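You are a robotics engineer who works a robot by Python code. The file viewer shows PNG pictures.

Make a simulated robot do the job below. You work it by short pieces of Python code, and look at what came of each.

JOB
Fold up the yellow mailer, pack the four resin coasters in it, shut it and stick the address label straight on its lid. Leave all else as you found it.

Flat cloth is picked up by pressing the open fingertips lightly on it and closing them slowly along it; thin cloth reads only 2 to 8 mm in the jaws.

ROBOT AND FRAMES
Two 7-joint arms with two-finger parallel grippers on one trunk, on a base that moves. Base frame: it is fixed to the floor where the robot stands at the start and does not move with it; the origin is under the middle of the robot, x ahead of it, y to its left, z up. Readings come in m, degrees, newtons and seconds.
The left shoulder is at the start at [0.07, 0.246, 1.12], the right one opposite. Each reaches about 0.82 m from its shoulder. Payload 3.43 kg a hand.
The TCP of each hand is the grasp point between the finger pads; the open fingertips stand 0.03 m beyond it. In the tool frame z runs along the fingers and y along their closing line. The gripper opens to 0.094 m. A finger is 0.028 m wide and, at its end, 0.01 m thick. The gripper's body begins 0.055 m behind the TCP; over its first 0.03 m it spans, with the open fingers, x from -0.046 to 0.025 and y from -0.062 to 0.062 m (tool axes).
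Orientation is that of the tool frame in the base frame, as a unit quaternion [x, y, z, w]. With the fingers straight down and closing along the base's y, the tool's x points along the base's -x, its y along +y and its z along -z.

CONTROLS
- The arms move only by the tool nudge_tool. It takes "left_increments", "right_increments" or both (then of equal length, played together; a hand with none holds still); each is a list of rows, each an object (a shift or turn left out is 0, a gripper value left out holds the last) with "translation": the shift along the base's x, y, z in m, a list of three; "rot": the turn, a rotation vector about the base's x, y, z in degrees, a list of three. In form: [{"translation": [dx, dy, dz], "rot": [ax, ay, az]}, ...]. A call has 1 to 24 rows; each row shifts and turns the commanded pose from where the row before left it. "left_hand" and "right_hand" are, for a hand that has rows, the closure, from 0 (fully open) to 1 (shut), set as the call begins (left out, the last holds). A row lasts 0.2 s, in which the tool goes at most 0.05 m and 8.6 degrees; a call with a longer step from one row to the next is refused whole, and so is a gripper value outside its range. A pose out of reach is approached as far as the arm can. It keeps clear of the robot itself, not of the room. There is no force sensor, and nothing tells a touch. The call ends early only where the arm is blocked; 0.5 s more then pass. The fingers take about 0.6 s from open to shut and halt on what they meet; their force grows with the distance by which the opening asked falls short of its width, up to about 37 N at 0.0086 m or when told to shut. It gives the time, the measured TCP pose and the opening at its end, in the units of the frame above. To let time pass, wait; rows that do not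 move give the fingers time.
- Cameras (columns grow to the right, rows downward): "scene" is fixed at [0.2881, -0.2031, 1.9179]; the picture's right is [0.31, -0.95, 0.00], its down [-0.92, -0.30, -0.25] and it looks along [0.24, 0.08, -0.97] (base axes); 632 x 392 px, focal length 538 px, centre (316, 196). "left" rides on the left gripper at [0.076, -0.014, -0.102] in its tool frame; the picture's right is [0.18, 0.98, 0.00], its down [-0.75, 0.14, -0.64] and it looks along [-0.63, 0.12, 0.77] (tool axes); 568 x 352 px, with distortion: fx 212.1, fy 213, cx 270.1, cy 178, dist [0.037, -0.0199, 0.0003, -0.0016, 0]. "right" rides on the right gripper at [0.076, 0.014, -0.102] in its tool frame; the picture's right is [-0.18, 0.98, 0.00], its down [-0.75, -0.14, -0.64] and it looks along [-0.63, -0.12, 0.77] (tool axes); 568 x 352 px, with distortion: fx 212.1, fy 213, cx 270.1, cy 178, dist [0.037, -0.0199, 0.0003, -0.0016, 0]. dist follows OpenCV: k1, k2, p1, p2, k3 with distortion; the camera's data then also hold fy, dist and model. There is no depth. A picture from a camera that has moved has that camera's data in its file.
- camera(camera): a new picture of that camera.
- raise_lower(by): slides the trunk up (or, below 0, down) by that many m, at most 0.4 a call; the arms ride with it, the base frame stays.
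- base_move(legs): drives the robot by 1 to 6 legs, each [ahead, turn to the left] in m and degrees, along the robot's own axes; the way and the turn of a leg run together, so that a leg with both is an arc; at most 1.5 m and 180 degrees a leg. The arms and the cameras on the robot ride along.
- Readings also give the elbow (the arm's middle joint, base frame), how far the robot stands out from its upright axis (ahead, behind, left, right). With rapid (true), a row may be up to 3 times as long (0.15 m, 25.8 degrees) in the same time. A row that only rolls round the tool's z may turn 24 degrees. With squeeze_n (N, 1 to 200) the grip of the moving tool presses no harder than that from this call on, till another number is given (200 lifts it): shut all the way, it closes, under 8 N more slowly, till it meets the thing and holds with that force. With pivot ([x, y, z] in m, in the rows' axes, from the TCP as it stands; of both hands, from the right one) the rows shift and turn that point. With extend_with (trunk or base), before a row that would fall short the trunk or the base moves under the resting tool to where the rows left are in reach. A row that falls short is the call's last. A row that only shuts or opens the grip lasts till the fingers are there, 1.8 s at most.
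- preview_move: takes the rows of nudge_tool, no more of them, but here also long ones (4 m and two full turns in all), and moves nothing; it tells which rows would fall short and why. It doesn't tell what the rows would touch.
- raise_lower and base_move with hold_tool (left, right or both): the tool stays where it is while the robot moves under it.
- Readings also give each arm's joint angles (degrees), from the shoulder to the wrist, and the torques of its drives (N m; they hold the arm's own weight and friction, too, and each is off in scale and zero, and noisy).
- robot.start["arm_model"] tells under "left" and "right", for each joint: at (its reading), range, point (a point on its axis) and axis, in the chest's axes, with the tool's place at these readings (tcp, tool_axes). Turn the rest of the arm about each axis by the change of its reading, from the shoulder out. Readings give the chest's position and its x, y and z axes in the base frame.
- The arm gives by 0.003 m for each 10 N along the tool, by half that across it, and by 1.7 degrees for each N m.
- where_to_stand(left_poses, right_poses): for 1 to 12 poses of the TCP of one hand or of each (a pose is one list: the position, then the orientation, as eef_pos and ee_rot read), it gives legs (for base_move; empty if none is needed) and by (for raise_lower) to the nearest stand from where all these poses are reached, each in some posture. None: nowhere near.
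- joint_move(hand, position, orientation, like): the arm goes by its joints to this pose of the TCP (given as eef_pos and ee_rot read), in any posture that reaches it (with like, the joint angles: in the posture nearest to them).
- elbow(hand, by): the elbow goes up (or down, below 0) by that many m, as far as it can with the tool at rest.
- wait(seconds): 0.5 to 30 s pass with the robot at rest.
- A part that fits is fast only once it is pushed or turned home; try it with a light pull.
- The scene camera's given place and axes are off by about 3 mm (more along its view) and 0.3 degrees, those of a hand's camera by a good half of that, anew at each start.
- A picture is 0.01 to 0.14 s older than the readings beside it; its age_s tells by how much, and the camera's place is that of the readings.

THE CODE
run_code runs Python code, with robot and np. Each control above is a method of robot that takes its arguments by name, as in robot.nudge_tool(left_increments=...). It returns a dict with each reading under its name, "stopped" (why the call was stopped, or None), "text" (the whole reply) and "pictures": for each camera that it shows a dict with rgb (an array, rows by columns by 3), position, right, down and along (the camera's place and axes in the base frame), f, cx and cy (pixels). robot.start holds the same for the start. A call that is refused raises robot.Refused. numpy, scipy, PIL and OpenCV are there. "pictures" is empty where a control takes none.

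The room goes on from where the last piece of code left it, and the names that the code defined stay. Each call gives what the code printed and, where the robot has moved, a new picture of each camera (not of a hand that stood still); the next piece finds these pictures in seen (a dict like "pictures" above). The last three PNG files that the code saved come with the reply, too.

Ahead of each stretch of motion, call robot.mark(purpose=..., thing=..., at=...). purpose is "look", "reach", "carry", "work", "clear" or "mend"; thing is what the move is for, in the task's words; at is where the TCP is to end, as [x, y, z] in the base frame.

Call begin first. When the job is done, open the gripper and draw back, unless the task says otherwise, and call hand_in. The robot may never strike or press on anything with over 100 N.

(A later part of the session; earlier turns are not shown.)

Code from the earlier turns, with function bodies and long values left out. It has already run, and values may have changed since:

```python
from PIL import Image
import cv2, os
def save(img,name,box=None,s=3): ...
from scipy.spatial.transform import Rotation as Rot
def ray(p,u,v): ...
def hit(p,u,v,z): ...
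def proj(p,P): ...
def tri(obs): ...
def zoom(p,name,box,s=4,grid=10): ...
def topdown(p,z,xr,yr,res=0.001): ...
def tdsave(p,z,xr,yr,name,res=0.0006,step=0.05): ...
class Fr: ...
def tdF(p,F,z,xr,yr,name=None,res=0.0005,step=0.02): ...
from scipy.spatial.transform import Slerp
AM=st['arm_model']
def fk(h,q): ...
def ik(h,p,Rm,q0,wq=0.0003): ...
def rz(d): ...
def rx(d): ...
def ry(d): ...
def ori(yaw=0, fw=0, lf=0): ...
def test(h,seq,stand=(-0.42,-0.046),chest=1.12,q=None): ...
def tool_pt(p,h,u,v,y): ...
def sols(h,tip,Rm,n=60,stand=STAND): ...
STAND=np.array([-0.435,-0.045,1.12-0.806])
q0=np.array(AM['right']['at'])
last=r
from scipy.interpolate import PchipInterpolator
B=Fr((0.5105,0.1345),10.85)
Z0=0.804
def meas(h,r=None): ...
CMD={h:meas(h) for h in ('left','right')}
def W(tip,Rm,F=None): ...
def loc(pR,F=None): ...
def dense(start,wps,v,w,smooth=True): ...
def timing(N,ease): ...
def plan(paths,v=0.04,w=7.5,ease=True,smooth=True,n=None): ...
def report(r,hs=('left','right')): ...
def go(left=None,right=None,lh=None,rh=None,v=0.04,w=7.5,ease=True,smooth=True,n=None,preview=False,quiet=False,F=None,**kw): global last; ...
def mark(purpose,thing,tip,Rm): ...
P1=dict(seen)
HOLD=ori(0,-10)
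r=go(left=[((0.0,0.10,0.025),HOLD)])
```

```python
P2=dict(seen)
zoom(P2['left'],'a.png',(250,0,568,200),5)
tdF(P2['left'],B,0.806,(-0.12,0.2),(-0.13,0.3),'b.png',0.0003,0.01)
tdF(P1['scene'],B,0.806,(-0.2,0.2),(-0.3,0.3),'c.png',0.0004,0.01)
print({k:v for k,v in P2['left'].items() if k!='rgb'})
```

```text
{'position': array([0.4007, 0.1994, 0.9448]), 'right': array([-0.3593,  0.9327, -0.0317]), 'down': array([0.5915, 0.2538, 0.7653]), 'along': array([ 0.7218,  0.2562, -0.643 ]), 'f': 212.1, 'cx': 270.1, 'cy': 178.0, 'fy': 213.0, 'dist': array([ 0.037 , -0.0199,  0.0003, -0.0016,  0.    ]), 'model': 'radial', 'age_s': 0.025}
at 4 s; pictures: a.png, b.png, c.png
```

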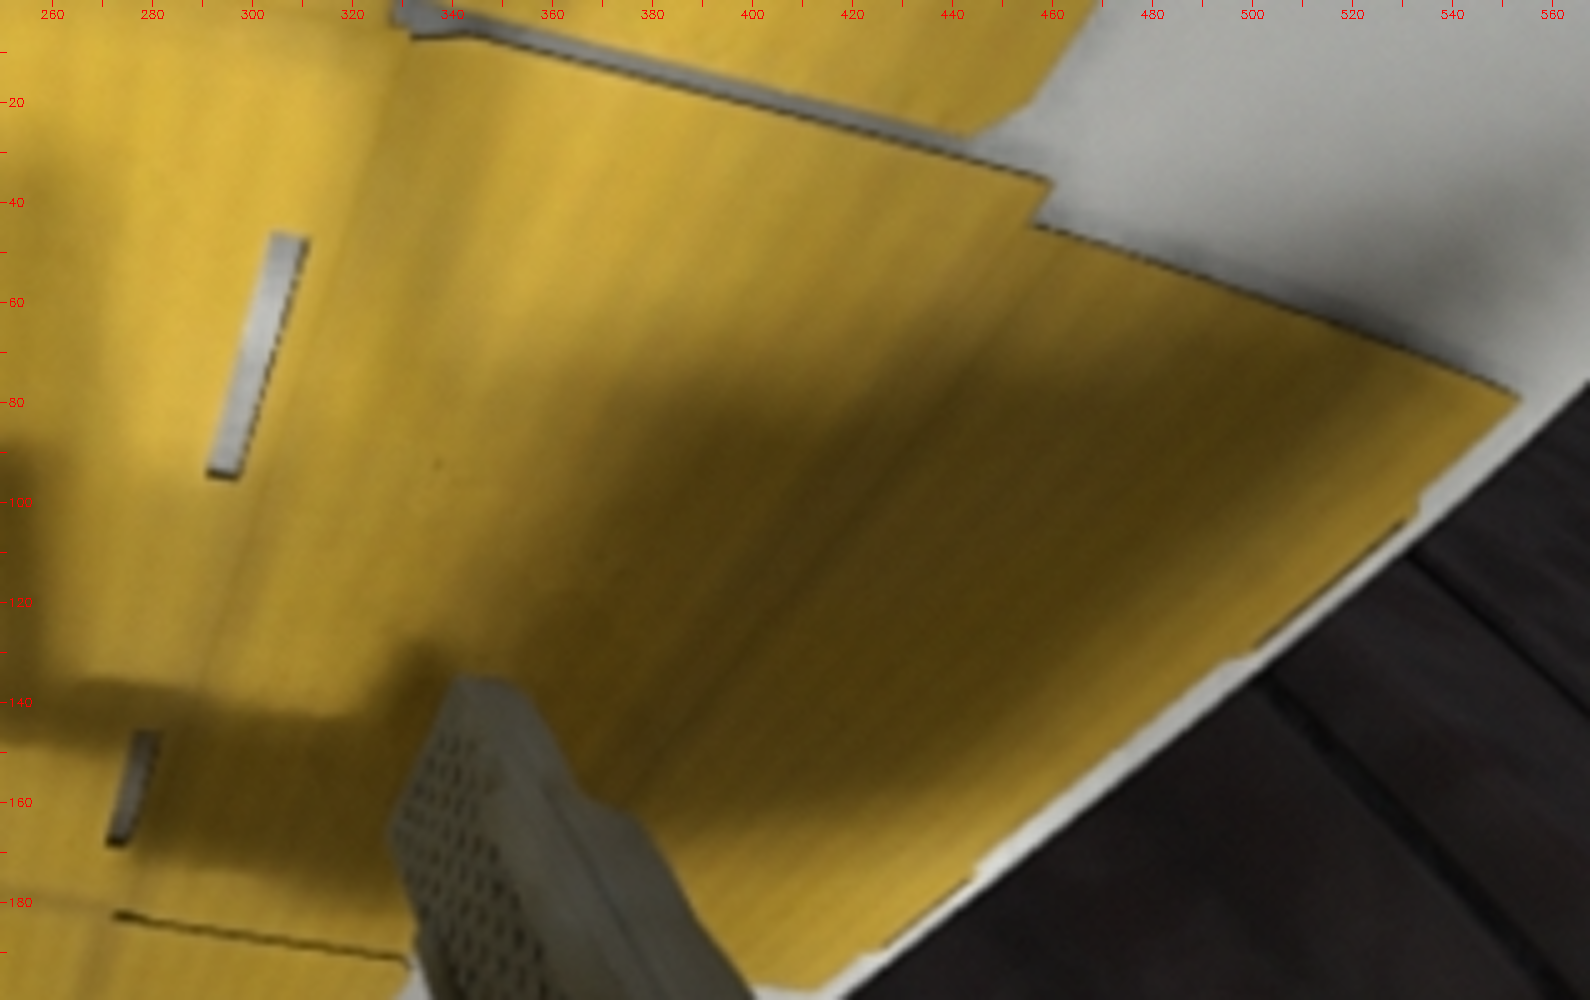

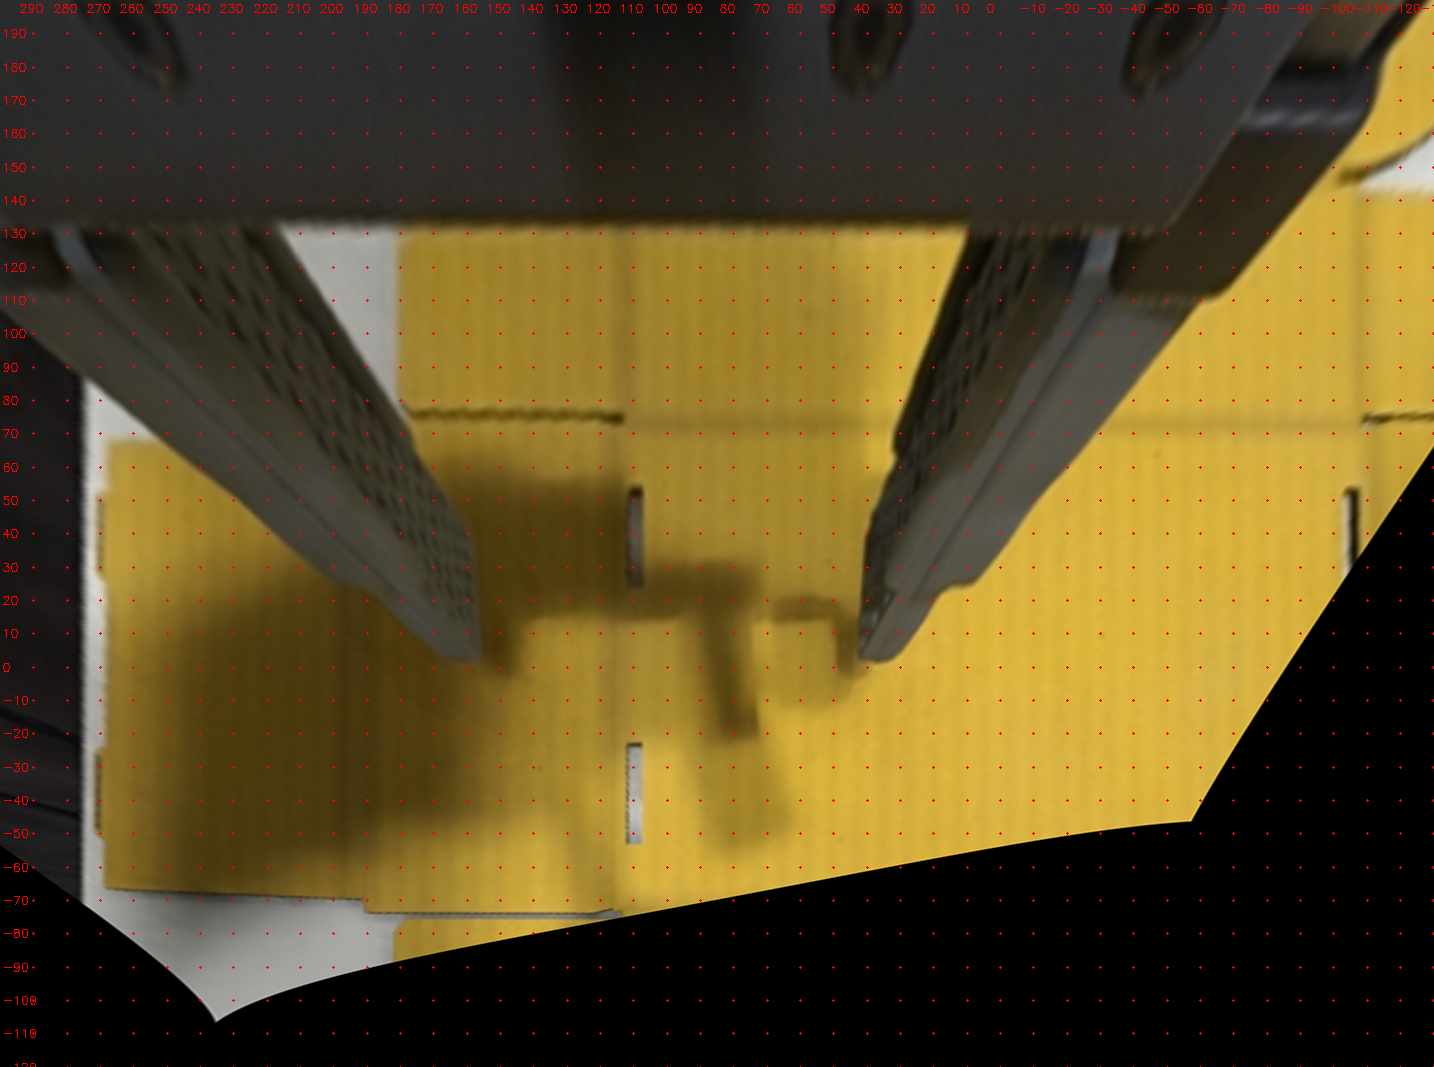

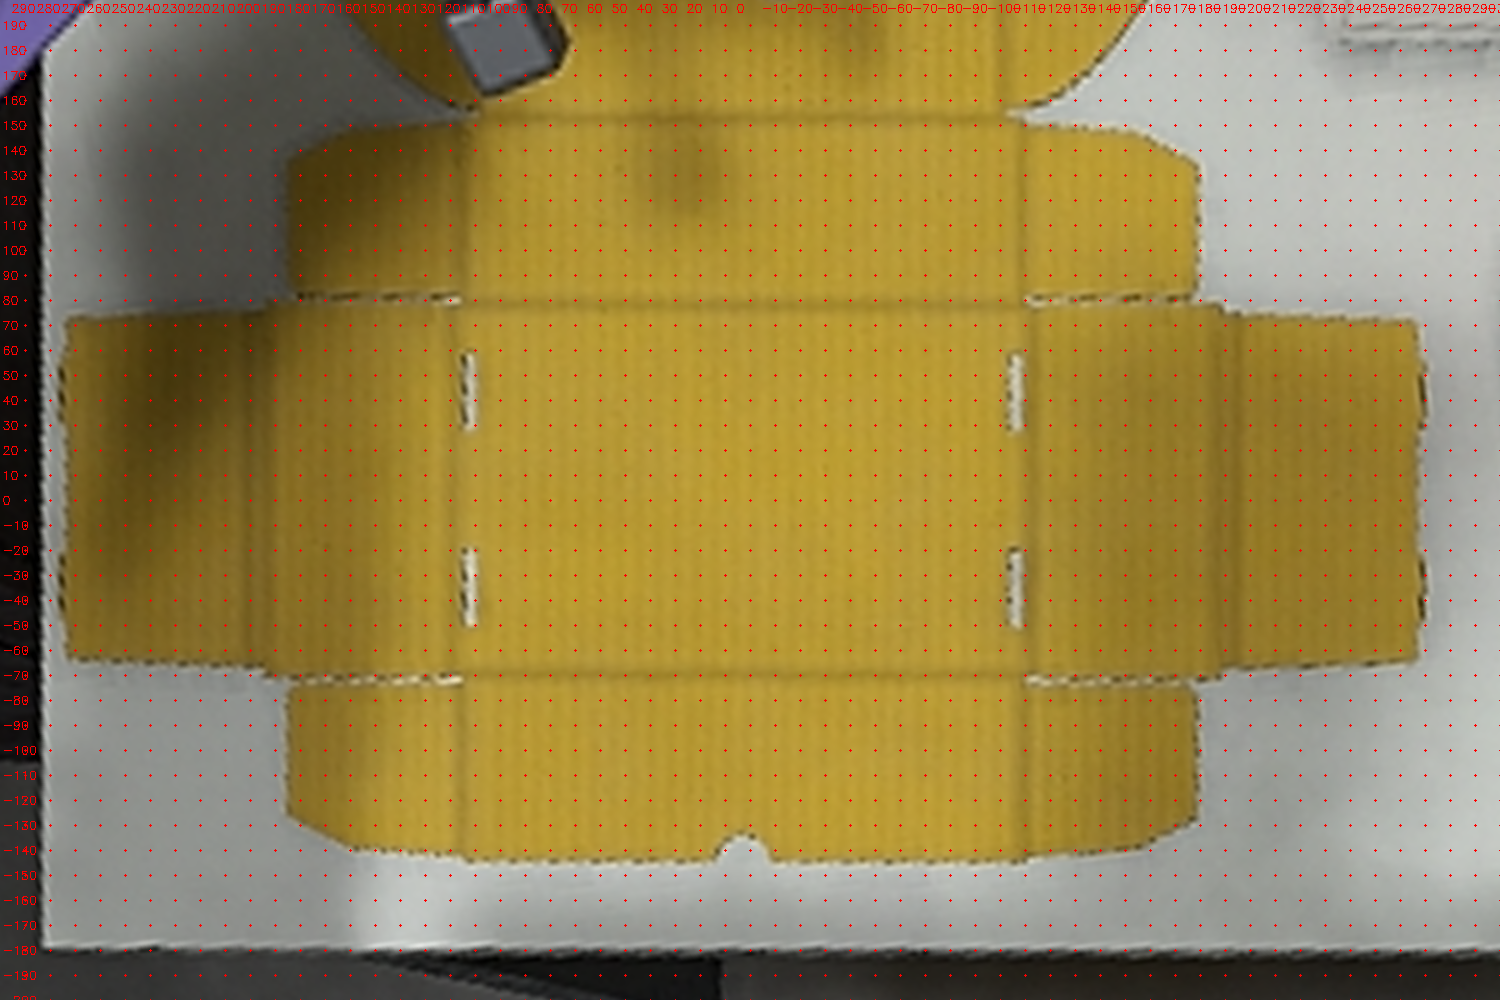

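```python
def sync(h,k=1.0):
    m=meas(h); d=Rot.from_matrix(m[1]@CMD[h][1].T).as_rotvec()
    CMD[h]=(CMD[h][0]+k*(m[0]-CMD[h][0]),Rot.from_rotvec(k*d).as_matrix()@CMD[h][1])
sync('left',0.6)
r=go(left=[((0.0,0.10,-0.003),HOLD)],v=0.012)
EAR=ori(180,0,-2.5)
p,Rw=W((0.104,-0.141,0.03),EAR)
q1,e=ik('right',np.array([0.104,-0.141,0.06])-STAND,EAR,np.array([105,30,65,90,80,78,40.]))
print(q1,e)
mark('reach','yellow mailer back ear',(0.104,-0.141,0.03),EAR)
r=robot.joint_move(hand='right',position=[float(x) for x in p],orientation=[float(x) for x in Rot.from_matrix(Rw).as_quat()],like=[float(x) for x in q1])
last=r; CMD['right']=(p,Rw); report(r); print(r['text'])
```

```text
left tip [-0.8 98.8  1.2] meas-cmd [-0.8 -1.2  4.2] rot [-0.  -0.2 -0. ] open 0.0937 q [142.  -8.  14. 123. -26. -12.  48.] tq [7.73, 2.06, 1.12, -0.84, 0.15, -0.47, 0.09]
[102.2347  26.1949  63.3717  87.0114  81.504   80.2037  32.573 ] 5.49444453107256e-07
left tip [-1.1 98.9  1.2] meas-cmd [-1.1 -1.1  4.2] rot [-0.1 -0.3  0.2] open 0.0938 q [142.  -8.  14. 123. -26. -12.  48.] tq [7.82, 1.79, 0.49, -1.16, 0.01, -0.39, 0.01]
right tip [ 103.6 -140.6   30.3] meas-cmd [-0.4  0.4  0.3] rot [ 0.  -0.1  0.3] open 0.094 q [102.  26.  64.  87.  81.  80.  32.] tq [16.24, 0.7, 8.63, -1.86, -0.01, -0.04, 0.02]
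t: 8.9
left_eef_pos: [0.4856, 0.2304, 0.8347]
left_ee_rot: [-0.096, 0.991, 0.008, 0.089]
left_opening: 0.0938
left_joint angles: [142.3, -8.5, 14.3, 122.6, -25.7, -12.0, 47.5]
left_joint torques: [7.82, 1.79, 0.49, -1.16, 0.01, -0.39, 0.01]
left_elbow: [0.3194, 0.2511, 1.3287]
right_eef_pos: [0.6389, 0.0146, 0.8643]
right_ee_rot: [0.995, 0.097, -0.001, -0.022]
right_opening: 0.094
right_joint angles: [101.6, 25.9, 63.8, 86.7, 80.8, 80.4, 32.3]
right_joint torques: [16.24, 0.7, 8.63, -1.86, -0.01, -0.04, 0.02]
right_elbow: [0.4901, -0.2728, 1.1613]
trunk travel left (down, up): [-0.7, 0.14]
robot x, y, heading: [0.0895, 0.0077, 10.7]
stands out: [0.643, 0.272, 0.309, 0.427]
chest position: [0.0908, 0.0069, 1.12]
chest axes: [[0.983, 0.1837, 0.0006], [-0.1837, 0.983, 0.0004], [-0.0005, -0.0006, 1.0]]
at 9 s; pictures: scene, right, left
```

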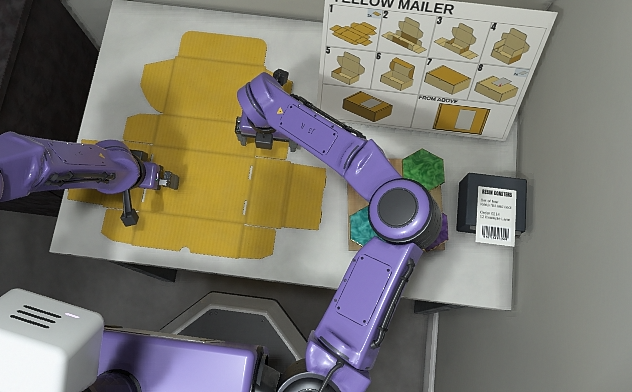

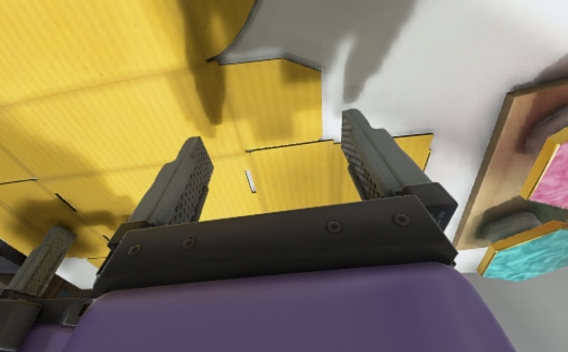

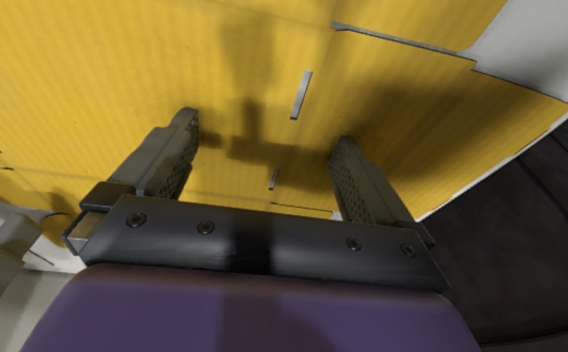

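```python
Z0=0.8012
P3=dict(seen)
tdF(P3['right'],B,0.803,(-0.05,0.2),(-0.3,0.02),'a.png',0.00025,0.01)
zoom(P3['right'],'b.png',(170,30,450,200),5)
def tool_pt(p,h,u,v,z=0.03,r=None):
    T,Rt=meas(h,r)
    o,d=ray(p,u,v); o=Rt.T@(o-T); d=Rt.T@d
    return o+d*(z-o[2])/d[2]
print([tool_pt(P3['right'],'right',*a) for a in [(198.5,136),(213,166),(343,110),(341,146)]])
print([tool_pt(seen['left'],'left',*a) for a in [(196.5,109),(198,146),(341,135),(327,165)]])
```

```text
[array([ 0.0147, -0.0481,  0.03  ]), array([-0.0118, -0.0474,  0.03  ]), array([0.015 , 0.0504, 0.03  ]), array([-0.012 ,  0.0499,  0.03  ])]
[array([ 0.0151, -0.0509,  0.03  ]), array([-0.0127, -0.0509,  0.03  ]), array([0.0145, 0.0478, 0.03  ]), array([-0.012 ,  0.0473,  0.03  ])]
at 9 s; pictures: a.png, b.png
```

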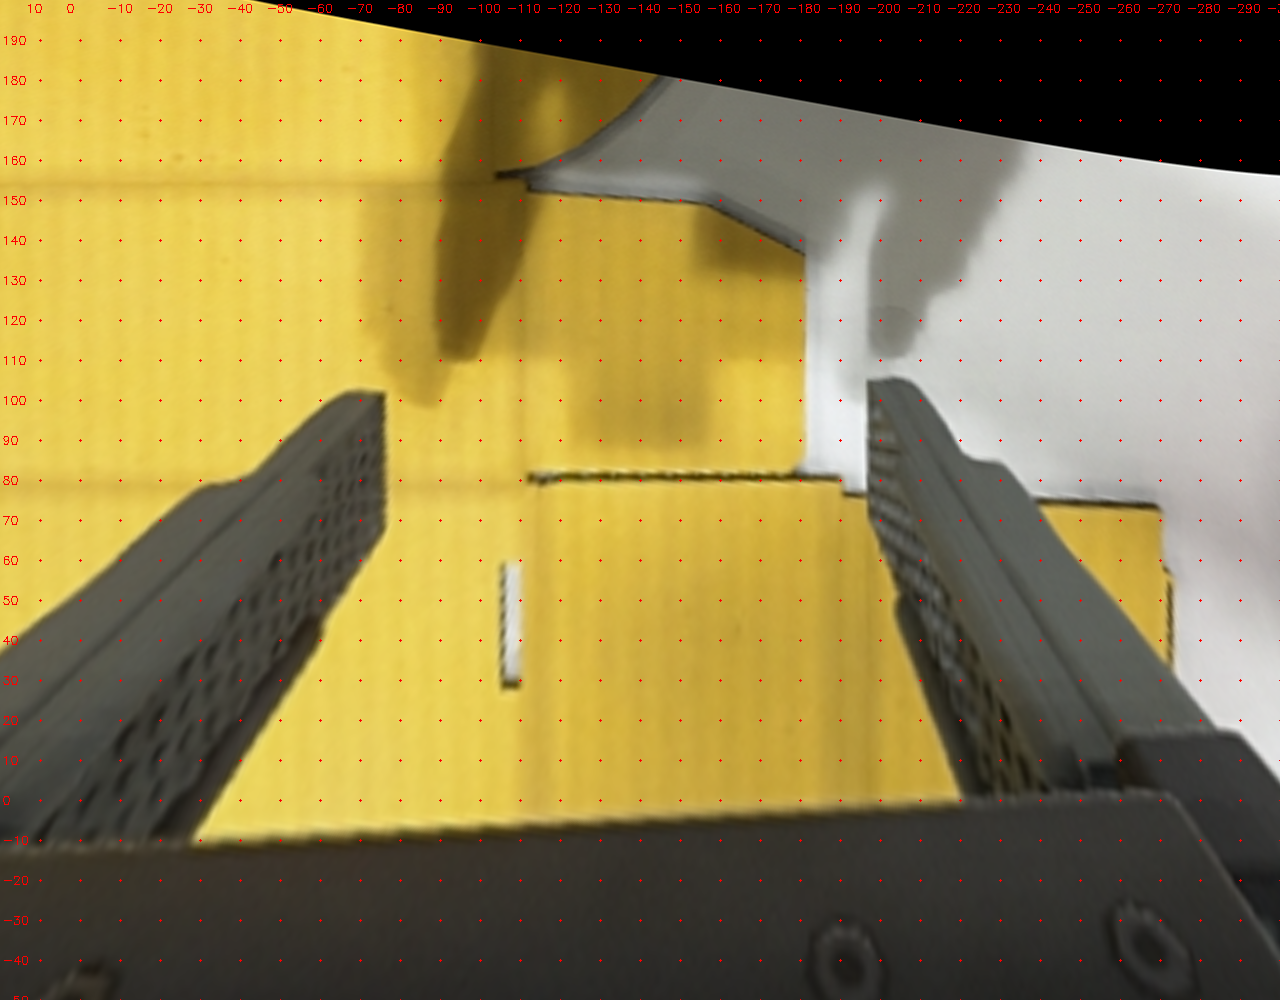

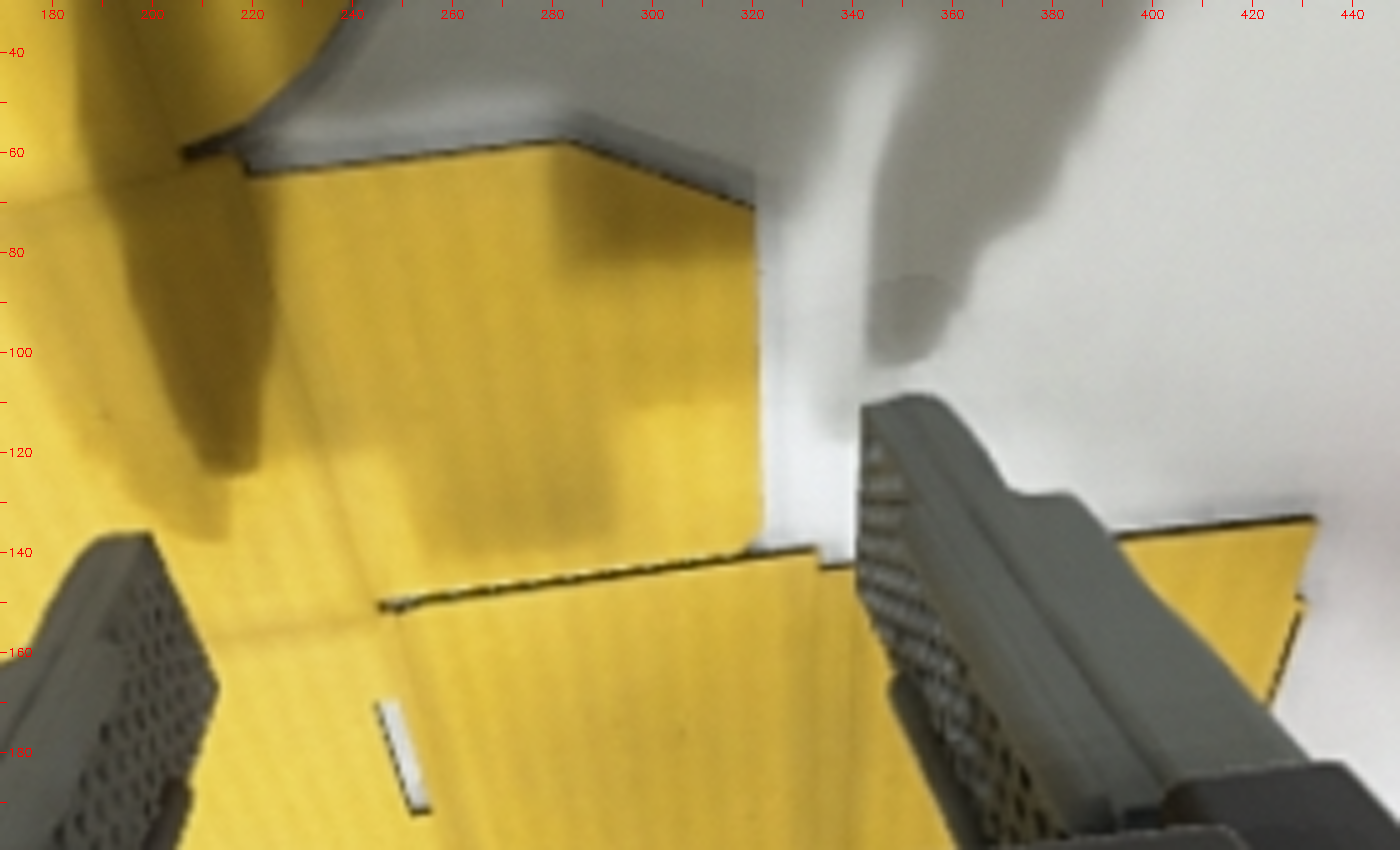

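```python
c=B.w([0.0033,0.0025,0]); B=Fr(c[:2],10.85)
def cam(name,pics=None):
    p=dict((pics or seen)[name])
    if name=='scene': p['position']=p['position']+B.R@np.array([-0.002,-0.0002,0])
    else:
        s=1 if name=='right' else -1
        Mt=np.array([[-0.18*s,0.98,0],[-0.75,-0.14*s,-0.64],[-0.63,-0.12*s,0.77]])
        Rt=np.array([p['right'],p['down'],p['along']]).T@Mt
        p['position']=p['position']+Rt@np.array([-0.0014,-0.0012 if s==1 else 0.0016,0])
    return p
def snap(*names):
    out={}
    for n in names: out.update(robot.camera(camera=n)['pictures'])
    return out
def padtip(P,Rm,side,half=0.0485):
    # tip centre such that the lower edge of the pad on tool side (+1/-1 y) is at P
    return np.array(P,float)-side*half*Rm[:,1]
# box model (flat coordinates, metres)
A_,H_,EV,SV=0.0746,0.075,0.1127,0.116
def panels(ang):
    g=lambda k:ang.get(k,0.0); out={}
    def hinge(T,p,ax,deg):
        Rr=Rot.from_rotvec(np.radians(deg)*np.array(ax,float)).as_matrix(); M=np.eye(4); M[:3,:3]=Rr; p=np.array([p[0],p[1],0.001]); M[:3,3]=p-Rr@p
        return T@M
    def put(n,T,pts): P=np.array([[x,y,0.001,1] for x,y in pts]); out[n]=(P@T.T)[:,:3]
    I=np.eye(4); put('base',I,[(-A_,-SV),(A_,-SV),(A_,SV),(-A_,SV)])
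    for nm,s in (('front',-1),('back',1)):
        T=hinge(I,(s*A_,0),(0,-s,0),g(nm)); put(nm,T,[(s*A_,-EV),(s*(A_+H_),-EV),(s*(A_+H_),EV),(s*A_,EV)])
        for sd,t in (('L',1),('R',-1)):
            Te=hinge(T,(0,t*EV),(t,0,0),g(nm+sd))
            put(nm+sd,Te,[(s*0.0772,t*EV),(s*0.0772,t*0.183),(s*0.1318,t*0.183),(s*0.1445,t*0.158),(s*0.148,t*EV)])
        if s==1:
            Tl=hinge(T,(A_+H_,0),(0,-1,0),g('lid')); LV=0.1052; LU=0.2955
            put('lid',Tl,[(A_+H_,-LV),(LU,-LV),(LU,LV),(A_+H_,LV)])
            Tt=hinge(Tl,(LU,0),(0,-1,0),g('tuck'))
            put('tuck',Tt,[(LU,-0.101),(0.342,-0.101),(0.356,-0.096),(0.363,-0.081),(0.363,0.081),(0.356,0.096),(0.342,0.101),(LU,0.101)])
            for sd,t in (('L',1),('R',-1)):
                Td=hinge(Tl,(0,t*LV),(t,0,0),g('dust'+sd))
                put('dust'+sd,Td,[(0.152,t*LV),(0.156,t*0.121),(0.166,t*0.137),(0.186,t*0.155),(0.213,t*0.1705),(0.264,t*0.1705),(0.287,t*LV)])
    for sd,t in (('L',1),('R',-1)):
        T=hinge(I,(0,t*SV),(t,0,0),g('side'+sd)); put('side'+sd,T,[(-A_,t*SV),(-A_,t*0.1917),(A_,t*0.1917),(A_,t*SV)])
        T2=hinge(T,(0,t*0.1917),(t,0,0),g('in'+sd)/2); put('strip'+sd,T2,[(-0.0715,t*0.1917),(-0.0715,t*0.1983),(0.0715,t*0.1983),(0.0715,t*0.1917)])
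        T3=hinge(T2,(0,t*0.1983),(t,0,0),g('in'+sd)/2); put('in'+sd,T3,[(-0.0712,t*0.1983),(-0.068,t*0.2717),(0.068,t*0.2717),(0.0712,t*0.1983)])
    return out
def overlay(p,ang,name,box=None,s=3,F=None,only=None,extra=None):
    F=F or B; img=p['rgb']; x0,y0,x1,y1=box or (0,0,img.shape[1],img.shape[0])
    im=cv2.resize(img[y0:y1,x0:x1],None,fx=s,fy=s,interpolation=cv2.INTER_CUBIC).copy()
    pl=panels(ang); pl.update(extra or {})
    for n,P in pl.items():
        if only and n not in only: continue
        for i in range(len(P)):
            Q=F.w(np.linspace(P[i],P[(i+1)%len(P)],16))+[0,0,Z0]
            c=Q-p['position']; dep=c@p['along']; ok=(dep>0)&(np.linalg.norm(c,axis=1)<1.9*dep)
            uv=((proj(p,Q)-[x0,y0]+0.5)*s-0.5)
            for j in range(15):
                if ok[j] and ok[j+1]: cv2.line(im,tuple(int(round(a)) for a in uv[j]),tuple(int(round(a)) for a in uv[j+1]),(255,0,0),1,cv2.LINE_AA)
    for x in range((x0//20+1)*20,x1,20):
        X=int((x-x0+0.5)*s); cv2.line(im,(X,0),(X,6),(0,255,255),1); cv2.putText(im,str(x),(X-12,18),0,0.4,(0,255,255),1)
    for y in range((y0//20+1)*20,y1,20):
        Y=int((y-y0+0.5)*s); cv2.line(im,(0,Y),(6,Y),(0,255,255),1); cv2.putText(im,str(y),(8,Y+4),0,0.4,(0,255,255),1)
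    Image.fromarray(im).save(name)
overlay(cam('scene',P1),{},'c.png',(50,20,340,270),5)
EAR=ori(180,0,-2.2)
hl=loc(CMD['left'])[0]; HOLDP=hl+[0,0,-0.002]
mark('work','yellow mailer back ear',padtip((0.104,-0.1805,0),EAR,1),EAR)
r=go(right=[(padtip((0.104,-0.1865,0.006),EAR,1),EAR),(padtip((0.104,-0.1865,-0.0005),EAR,1),EAR)],left=[(HOLDP,HOLD)],v=0.012,rh=0)
print(loc(meas('right'))[0]+0.0485*loc(meas('right'))[1][:,1])
```

```text
left tip [-4.4 96.4  3.9] meas-cmd [-1.1 -1.1  6.1] rot [-0.1 -0.3  0.2] open 0.0938 q [142.  -8.  14. 122. -26. -12.  47.] tq [5.67, 1.4, 0.5, -0.42, -0.02, -0.39, -0.01]
right tip [ 103.4 -137.4    2. ] meas-cmd [-0.6  0.6  0.7] rot [ 0.3 -0.1  0.2] open 0.094 q [98. 24. 63. 84. 80. 77. 33.] tq [16.69, -0.15, 8.3, -1.99, 0.0, 0.02, 0.01]
[ 0.1036 -0.1858 -0.0001]
at 11 s; pictures: scene, right, c.png
```

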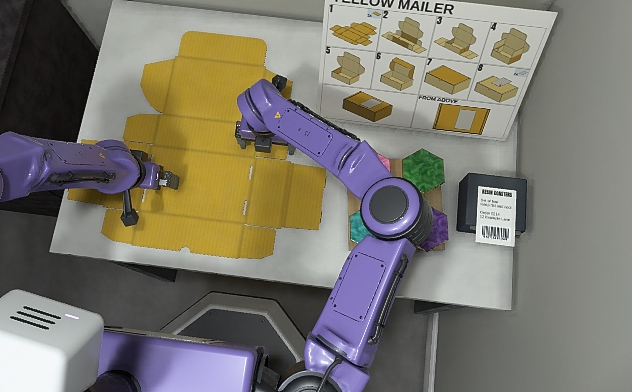

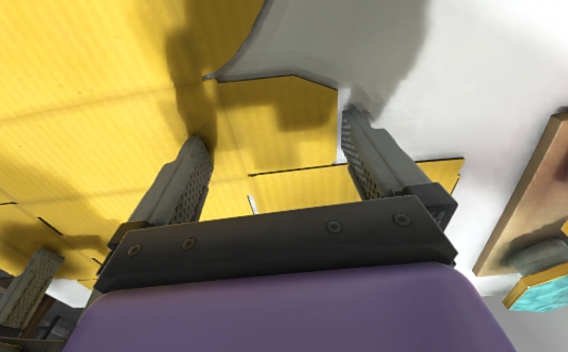

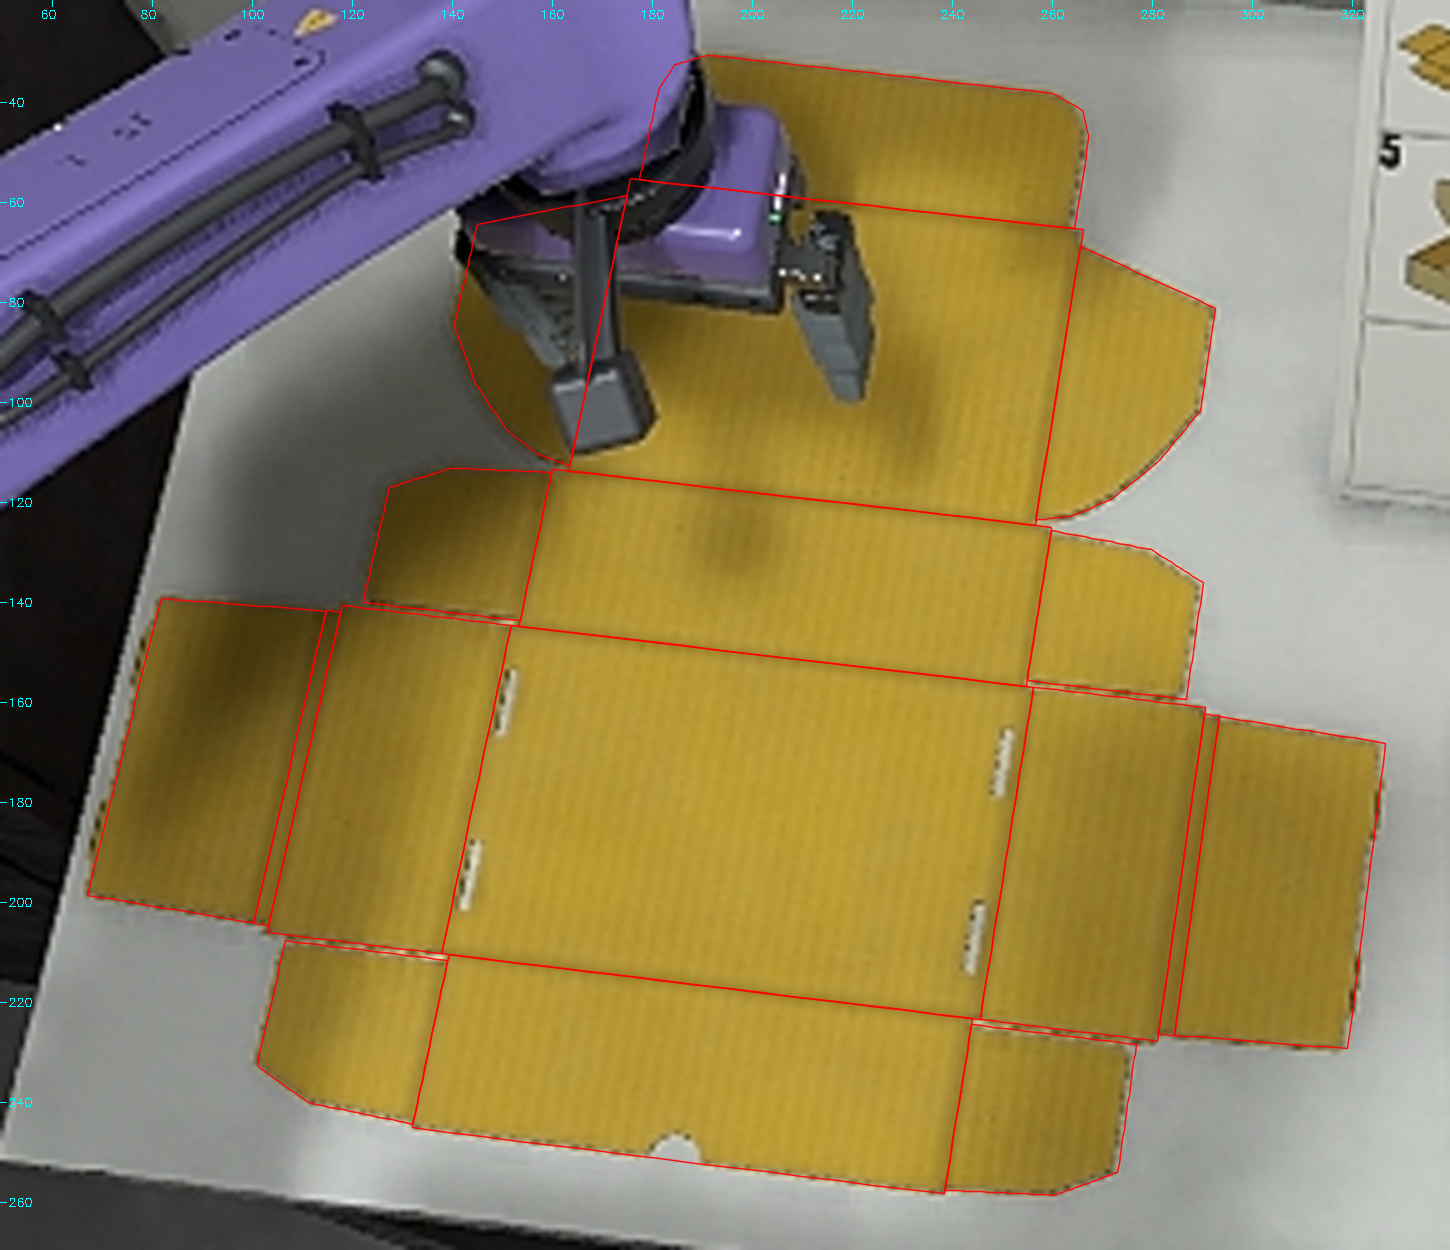

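```python
r=go(right=[(padtip((0.104,-0.1860,-0.0019),EAR,1),EAR),(padtip((0.104,-0.181,-0.0019),EAR,1),EAR)],v=0.003,ease=False,smooth=False)
def padpos(h,side,half=0.0485):
    t,Rm=loc(meas(h)); return np.round(1000*(t+side*half*Rm[:,1]),1)
print(padpos('right',1),padpos('right',-1)); report(r,['left'])
pp=snap('right')
zoom(pp['right'],'a.png',(280,70,400,190),9)
```

```text
right tip [ 105.  -136.2    0.9] meas-cmd [ 1.  -3.7  0.9] rot [-0.6 -0.2  0.1] open 0.094 q [98. 22. 63. 82. 80. 78. 33.] tq [15.37, -2.97, 9.12, -0.35, 0.71, -0.89, 0.08]
[ 105.  -184.7   -0.4] [104.9 -87.8   2.3]
left tip [-4.4 96.4  3.9] meas-cmd [-1.1 -1.1  6.1] rot [-0.1 -0.3  0.2] open 0.0938 q [142.  -8.  14. 122. -26. -12.  47.] tq [5.4, 1.27, 1.39, -0.5, -0.03, -0.18, -0.05]
at 12 s; pictures: scene, right, a.png
```

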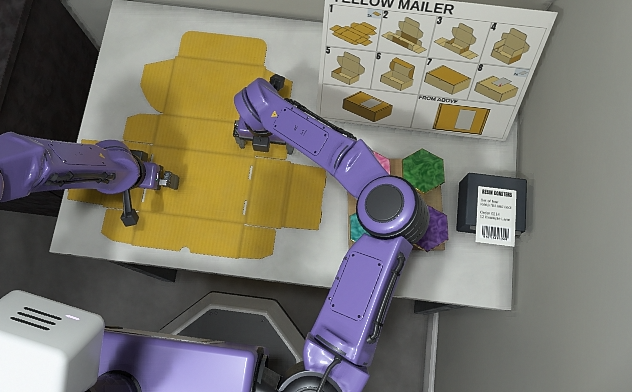

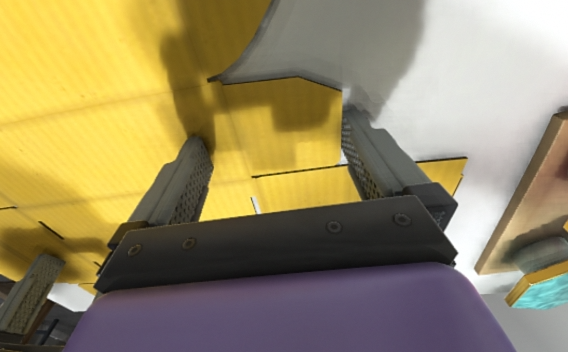

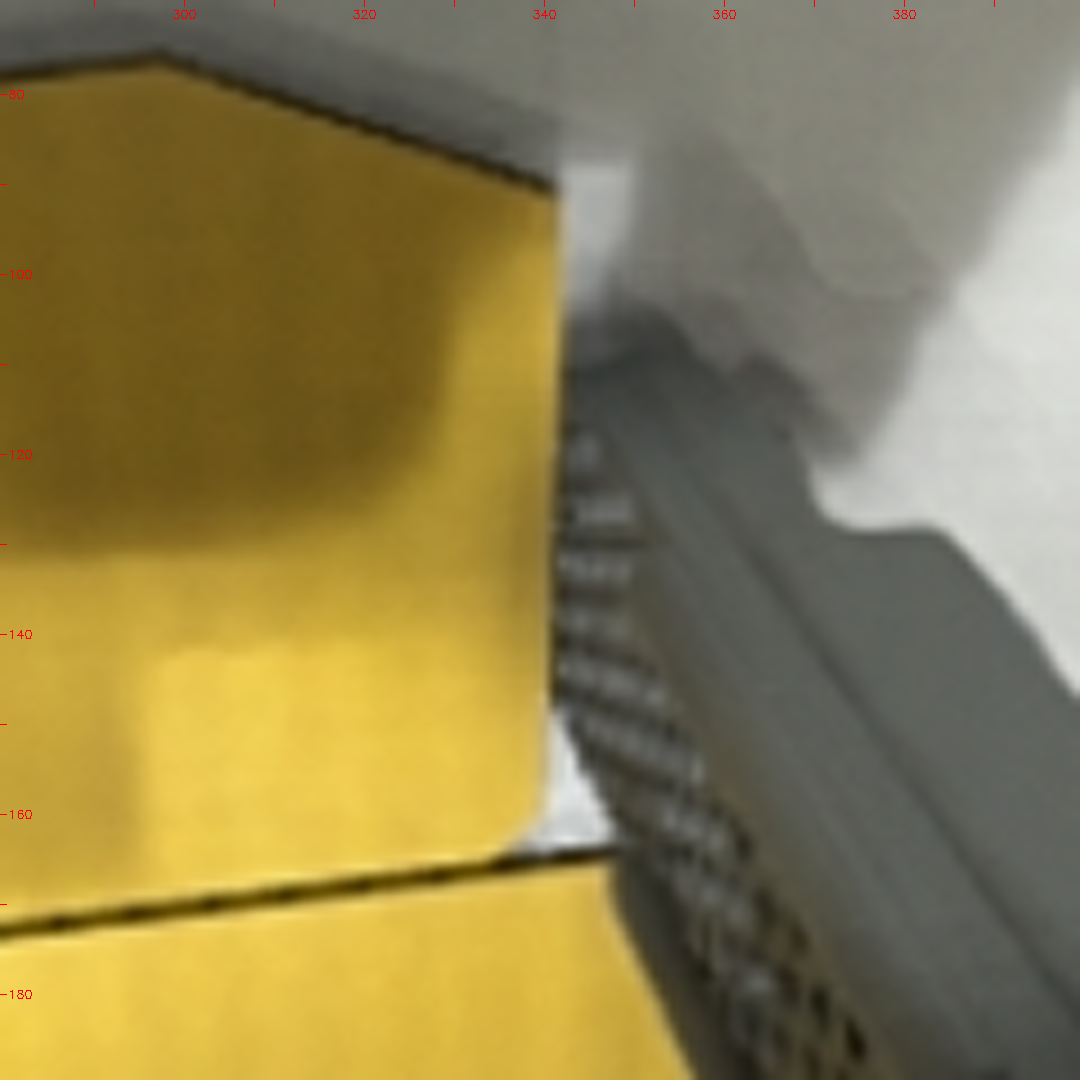

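```python
def earpt(th,d=0.0027,dw=-0.0008):
    t=np.radians(th); return (0.104,-(EV+0.0703*np.cos(t))+d,dw+0.0703*np.sin(t))
mark('work','yellow mailer back ear',padtip(earpt(30),EAR,1),EAR)
r=go(right=[(padtip(earpt(t),EAR,1),EAR) for t in (2,6,12,18,24,30)],v=0.008)
print(padpos('right',1))
pp=snap('right','scene')
overlay(cam('right',pp),{'backR':30},'a.png',(170,30,450,200),5,only=['backR','back','base'])
```

```text
right tip [ 103.2 -121.8   36. ] meas-cmd [-0.8  0.7 -0.2] rot [-0.  -0.2  0.2] open 0.094 q [101.  22.  64.  84.  81.  81.  33.] tq [16.57, 1.09, 8.57, -2.16, 0.04, -0.09, 0.04]
[ 103.4 -170.2   34.2]
at 13 s; pictures: scene, right, a.png
```

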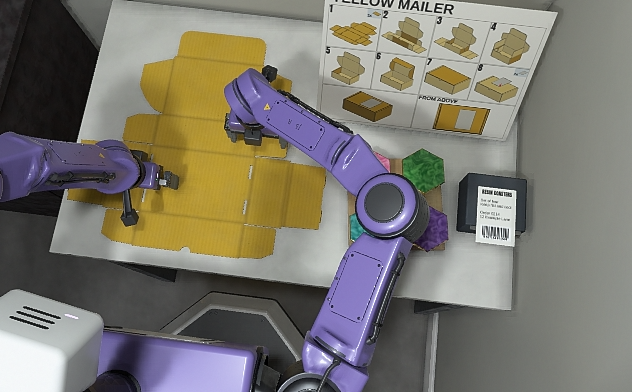

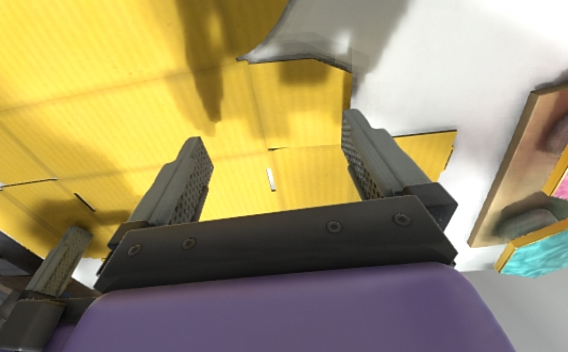

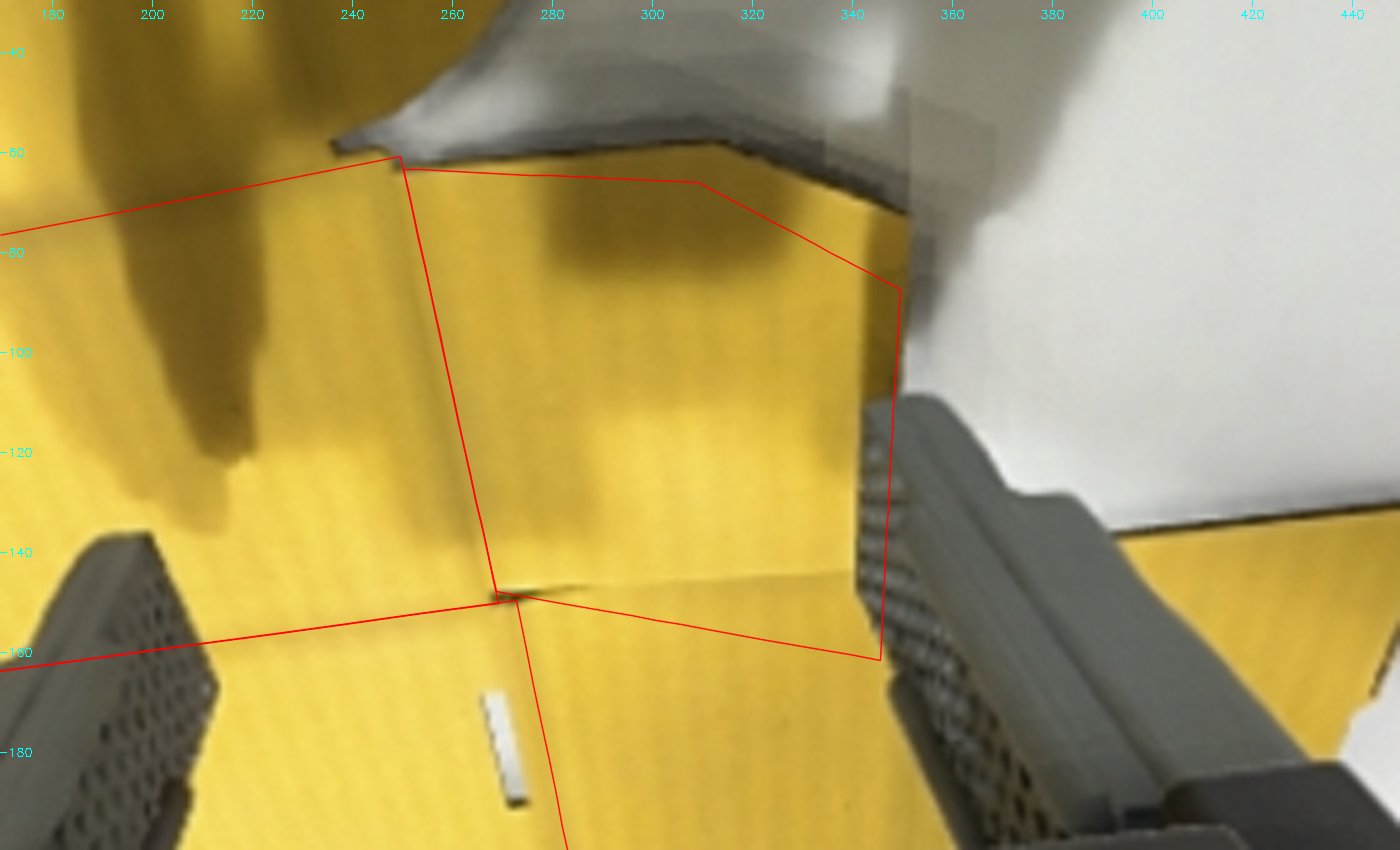

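```python
P4=dict(pp)
ex={('e%d'%a):panels({'backR':a})['backR'] for a in (0,6,12)}
overlay(cam('right',P4),{},'a.png',(220,40,380,170),9,only=list(ex)+['base','back'],extra=ex)
overlay(cam('right',P3),{},'b.png',(190,40,350,170),9,only=['backR','base','back'])
pl=snap('left')
overlay(cam('left',pl),{},'c.png',(0,0,568,260),3)
```

```text
at 13 s; pictures: a.png, b.png, c.png
```

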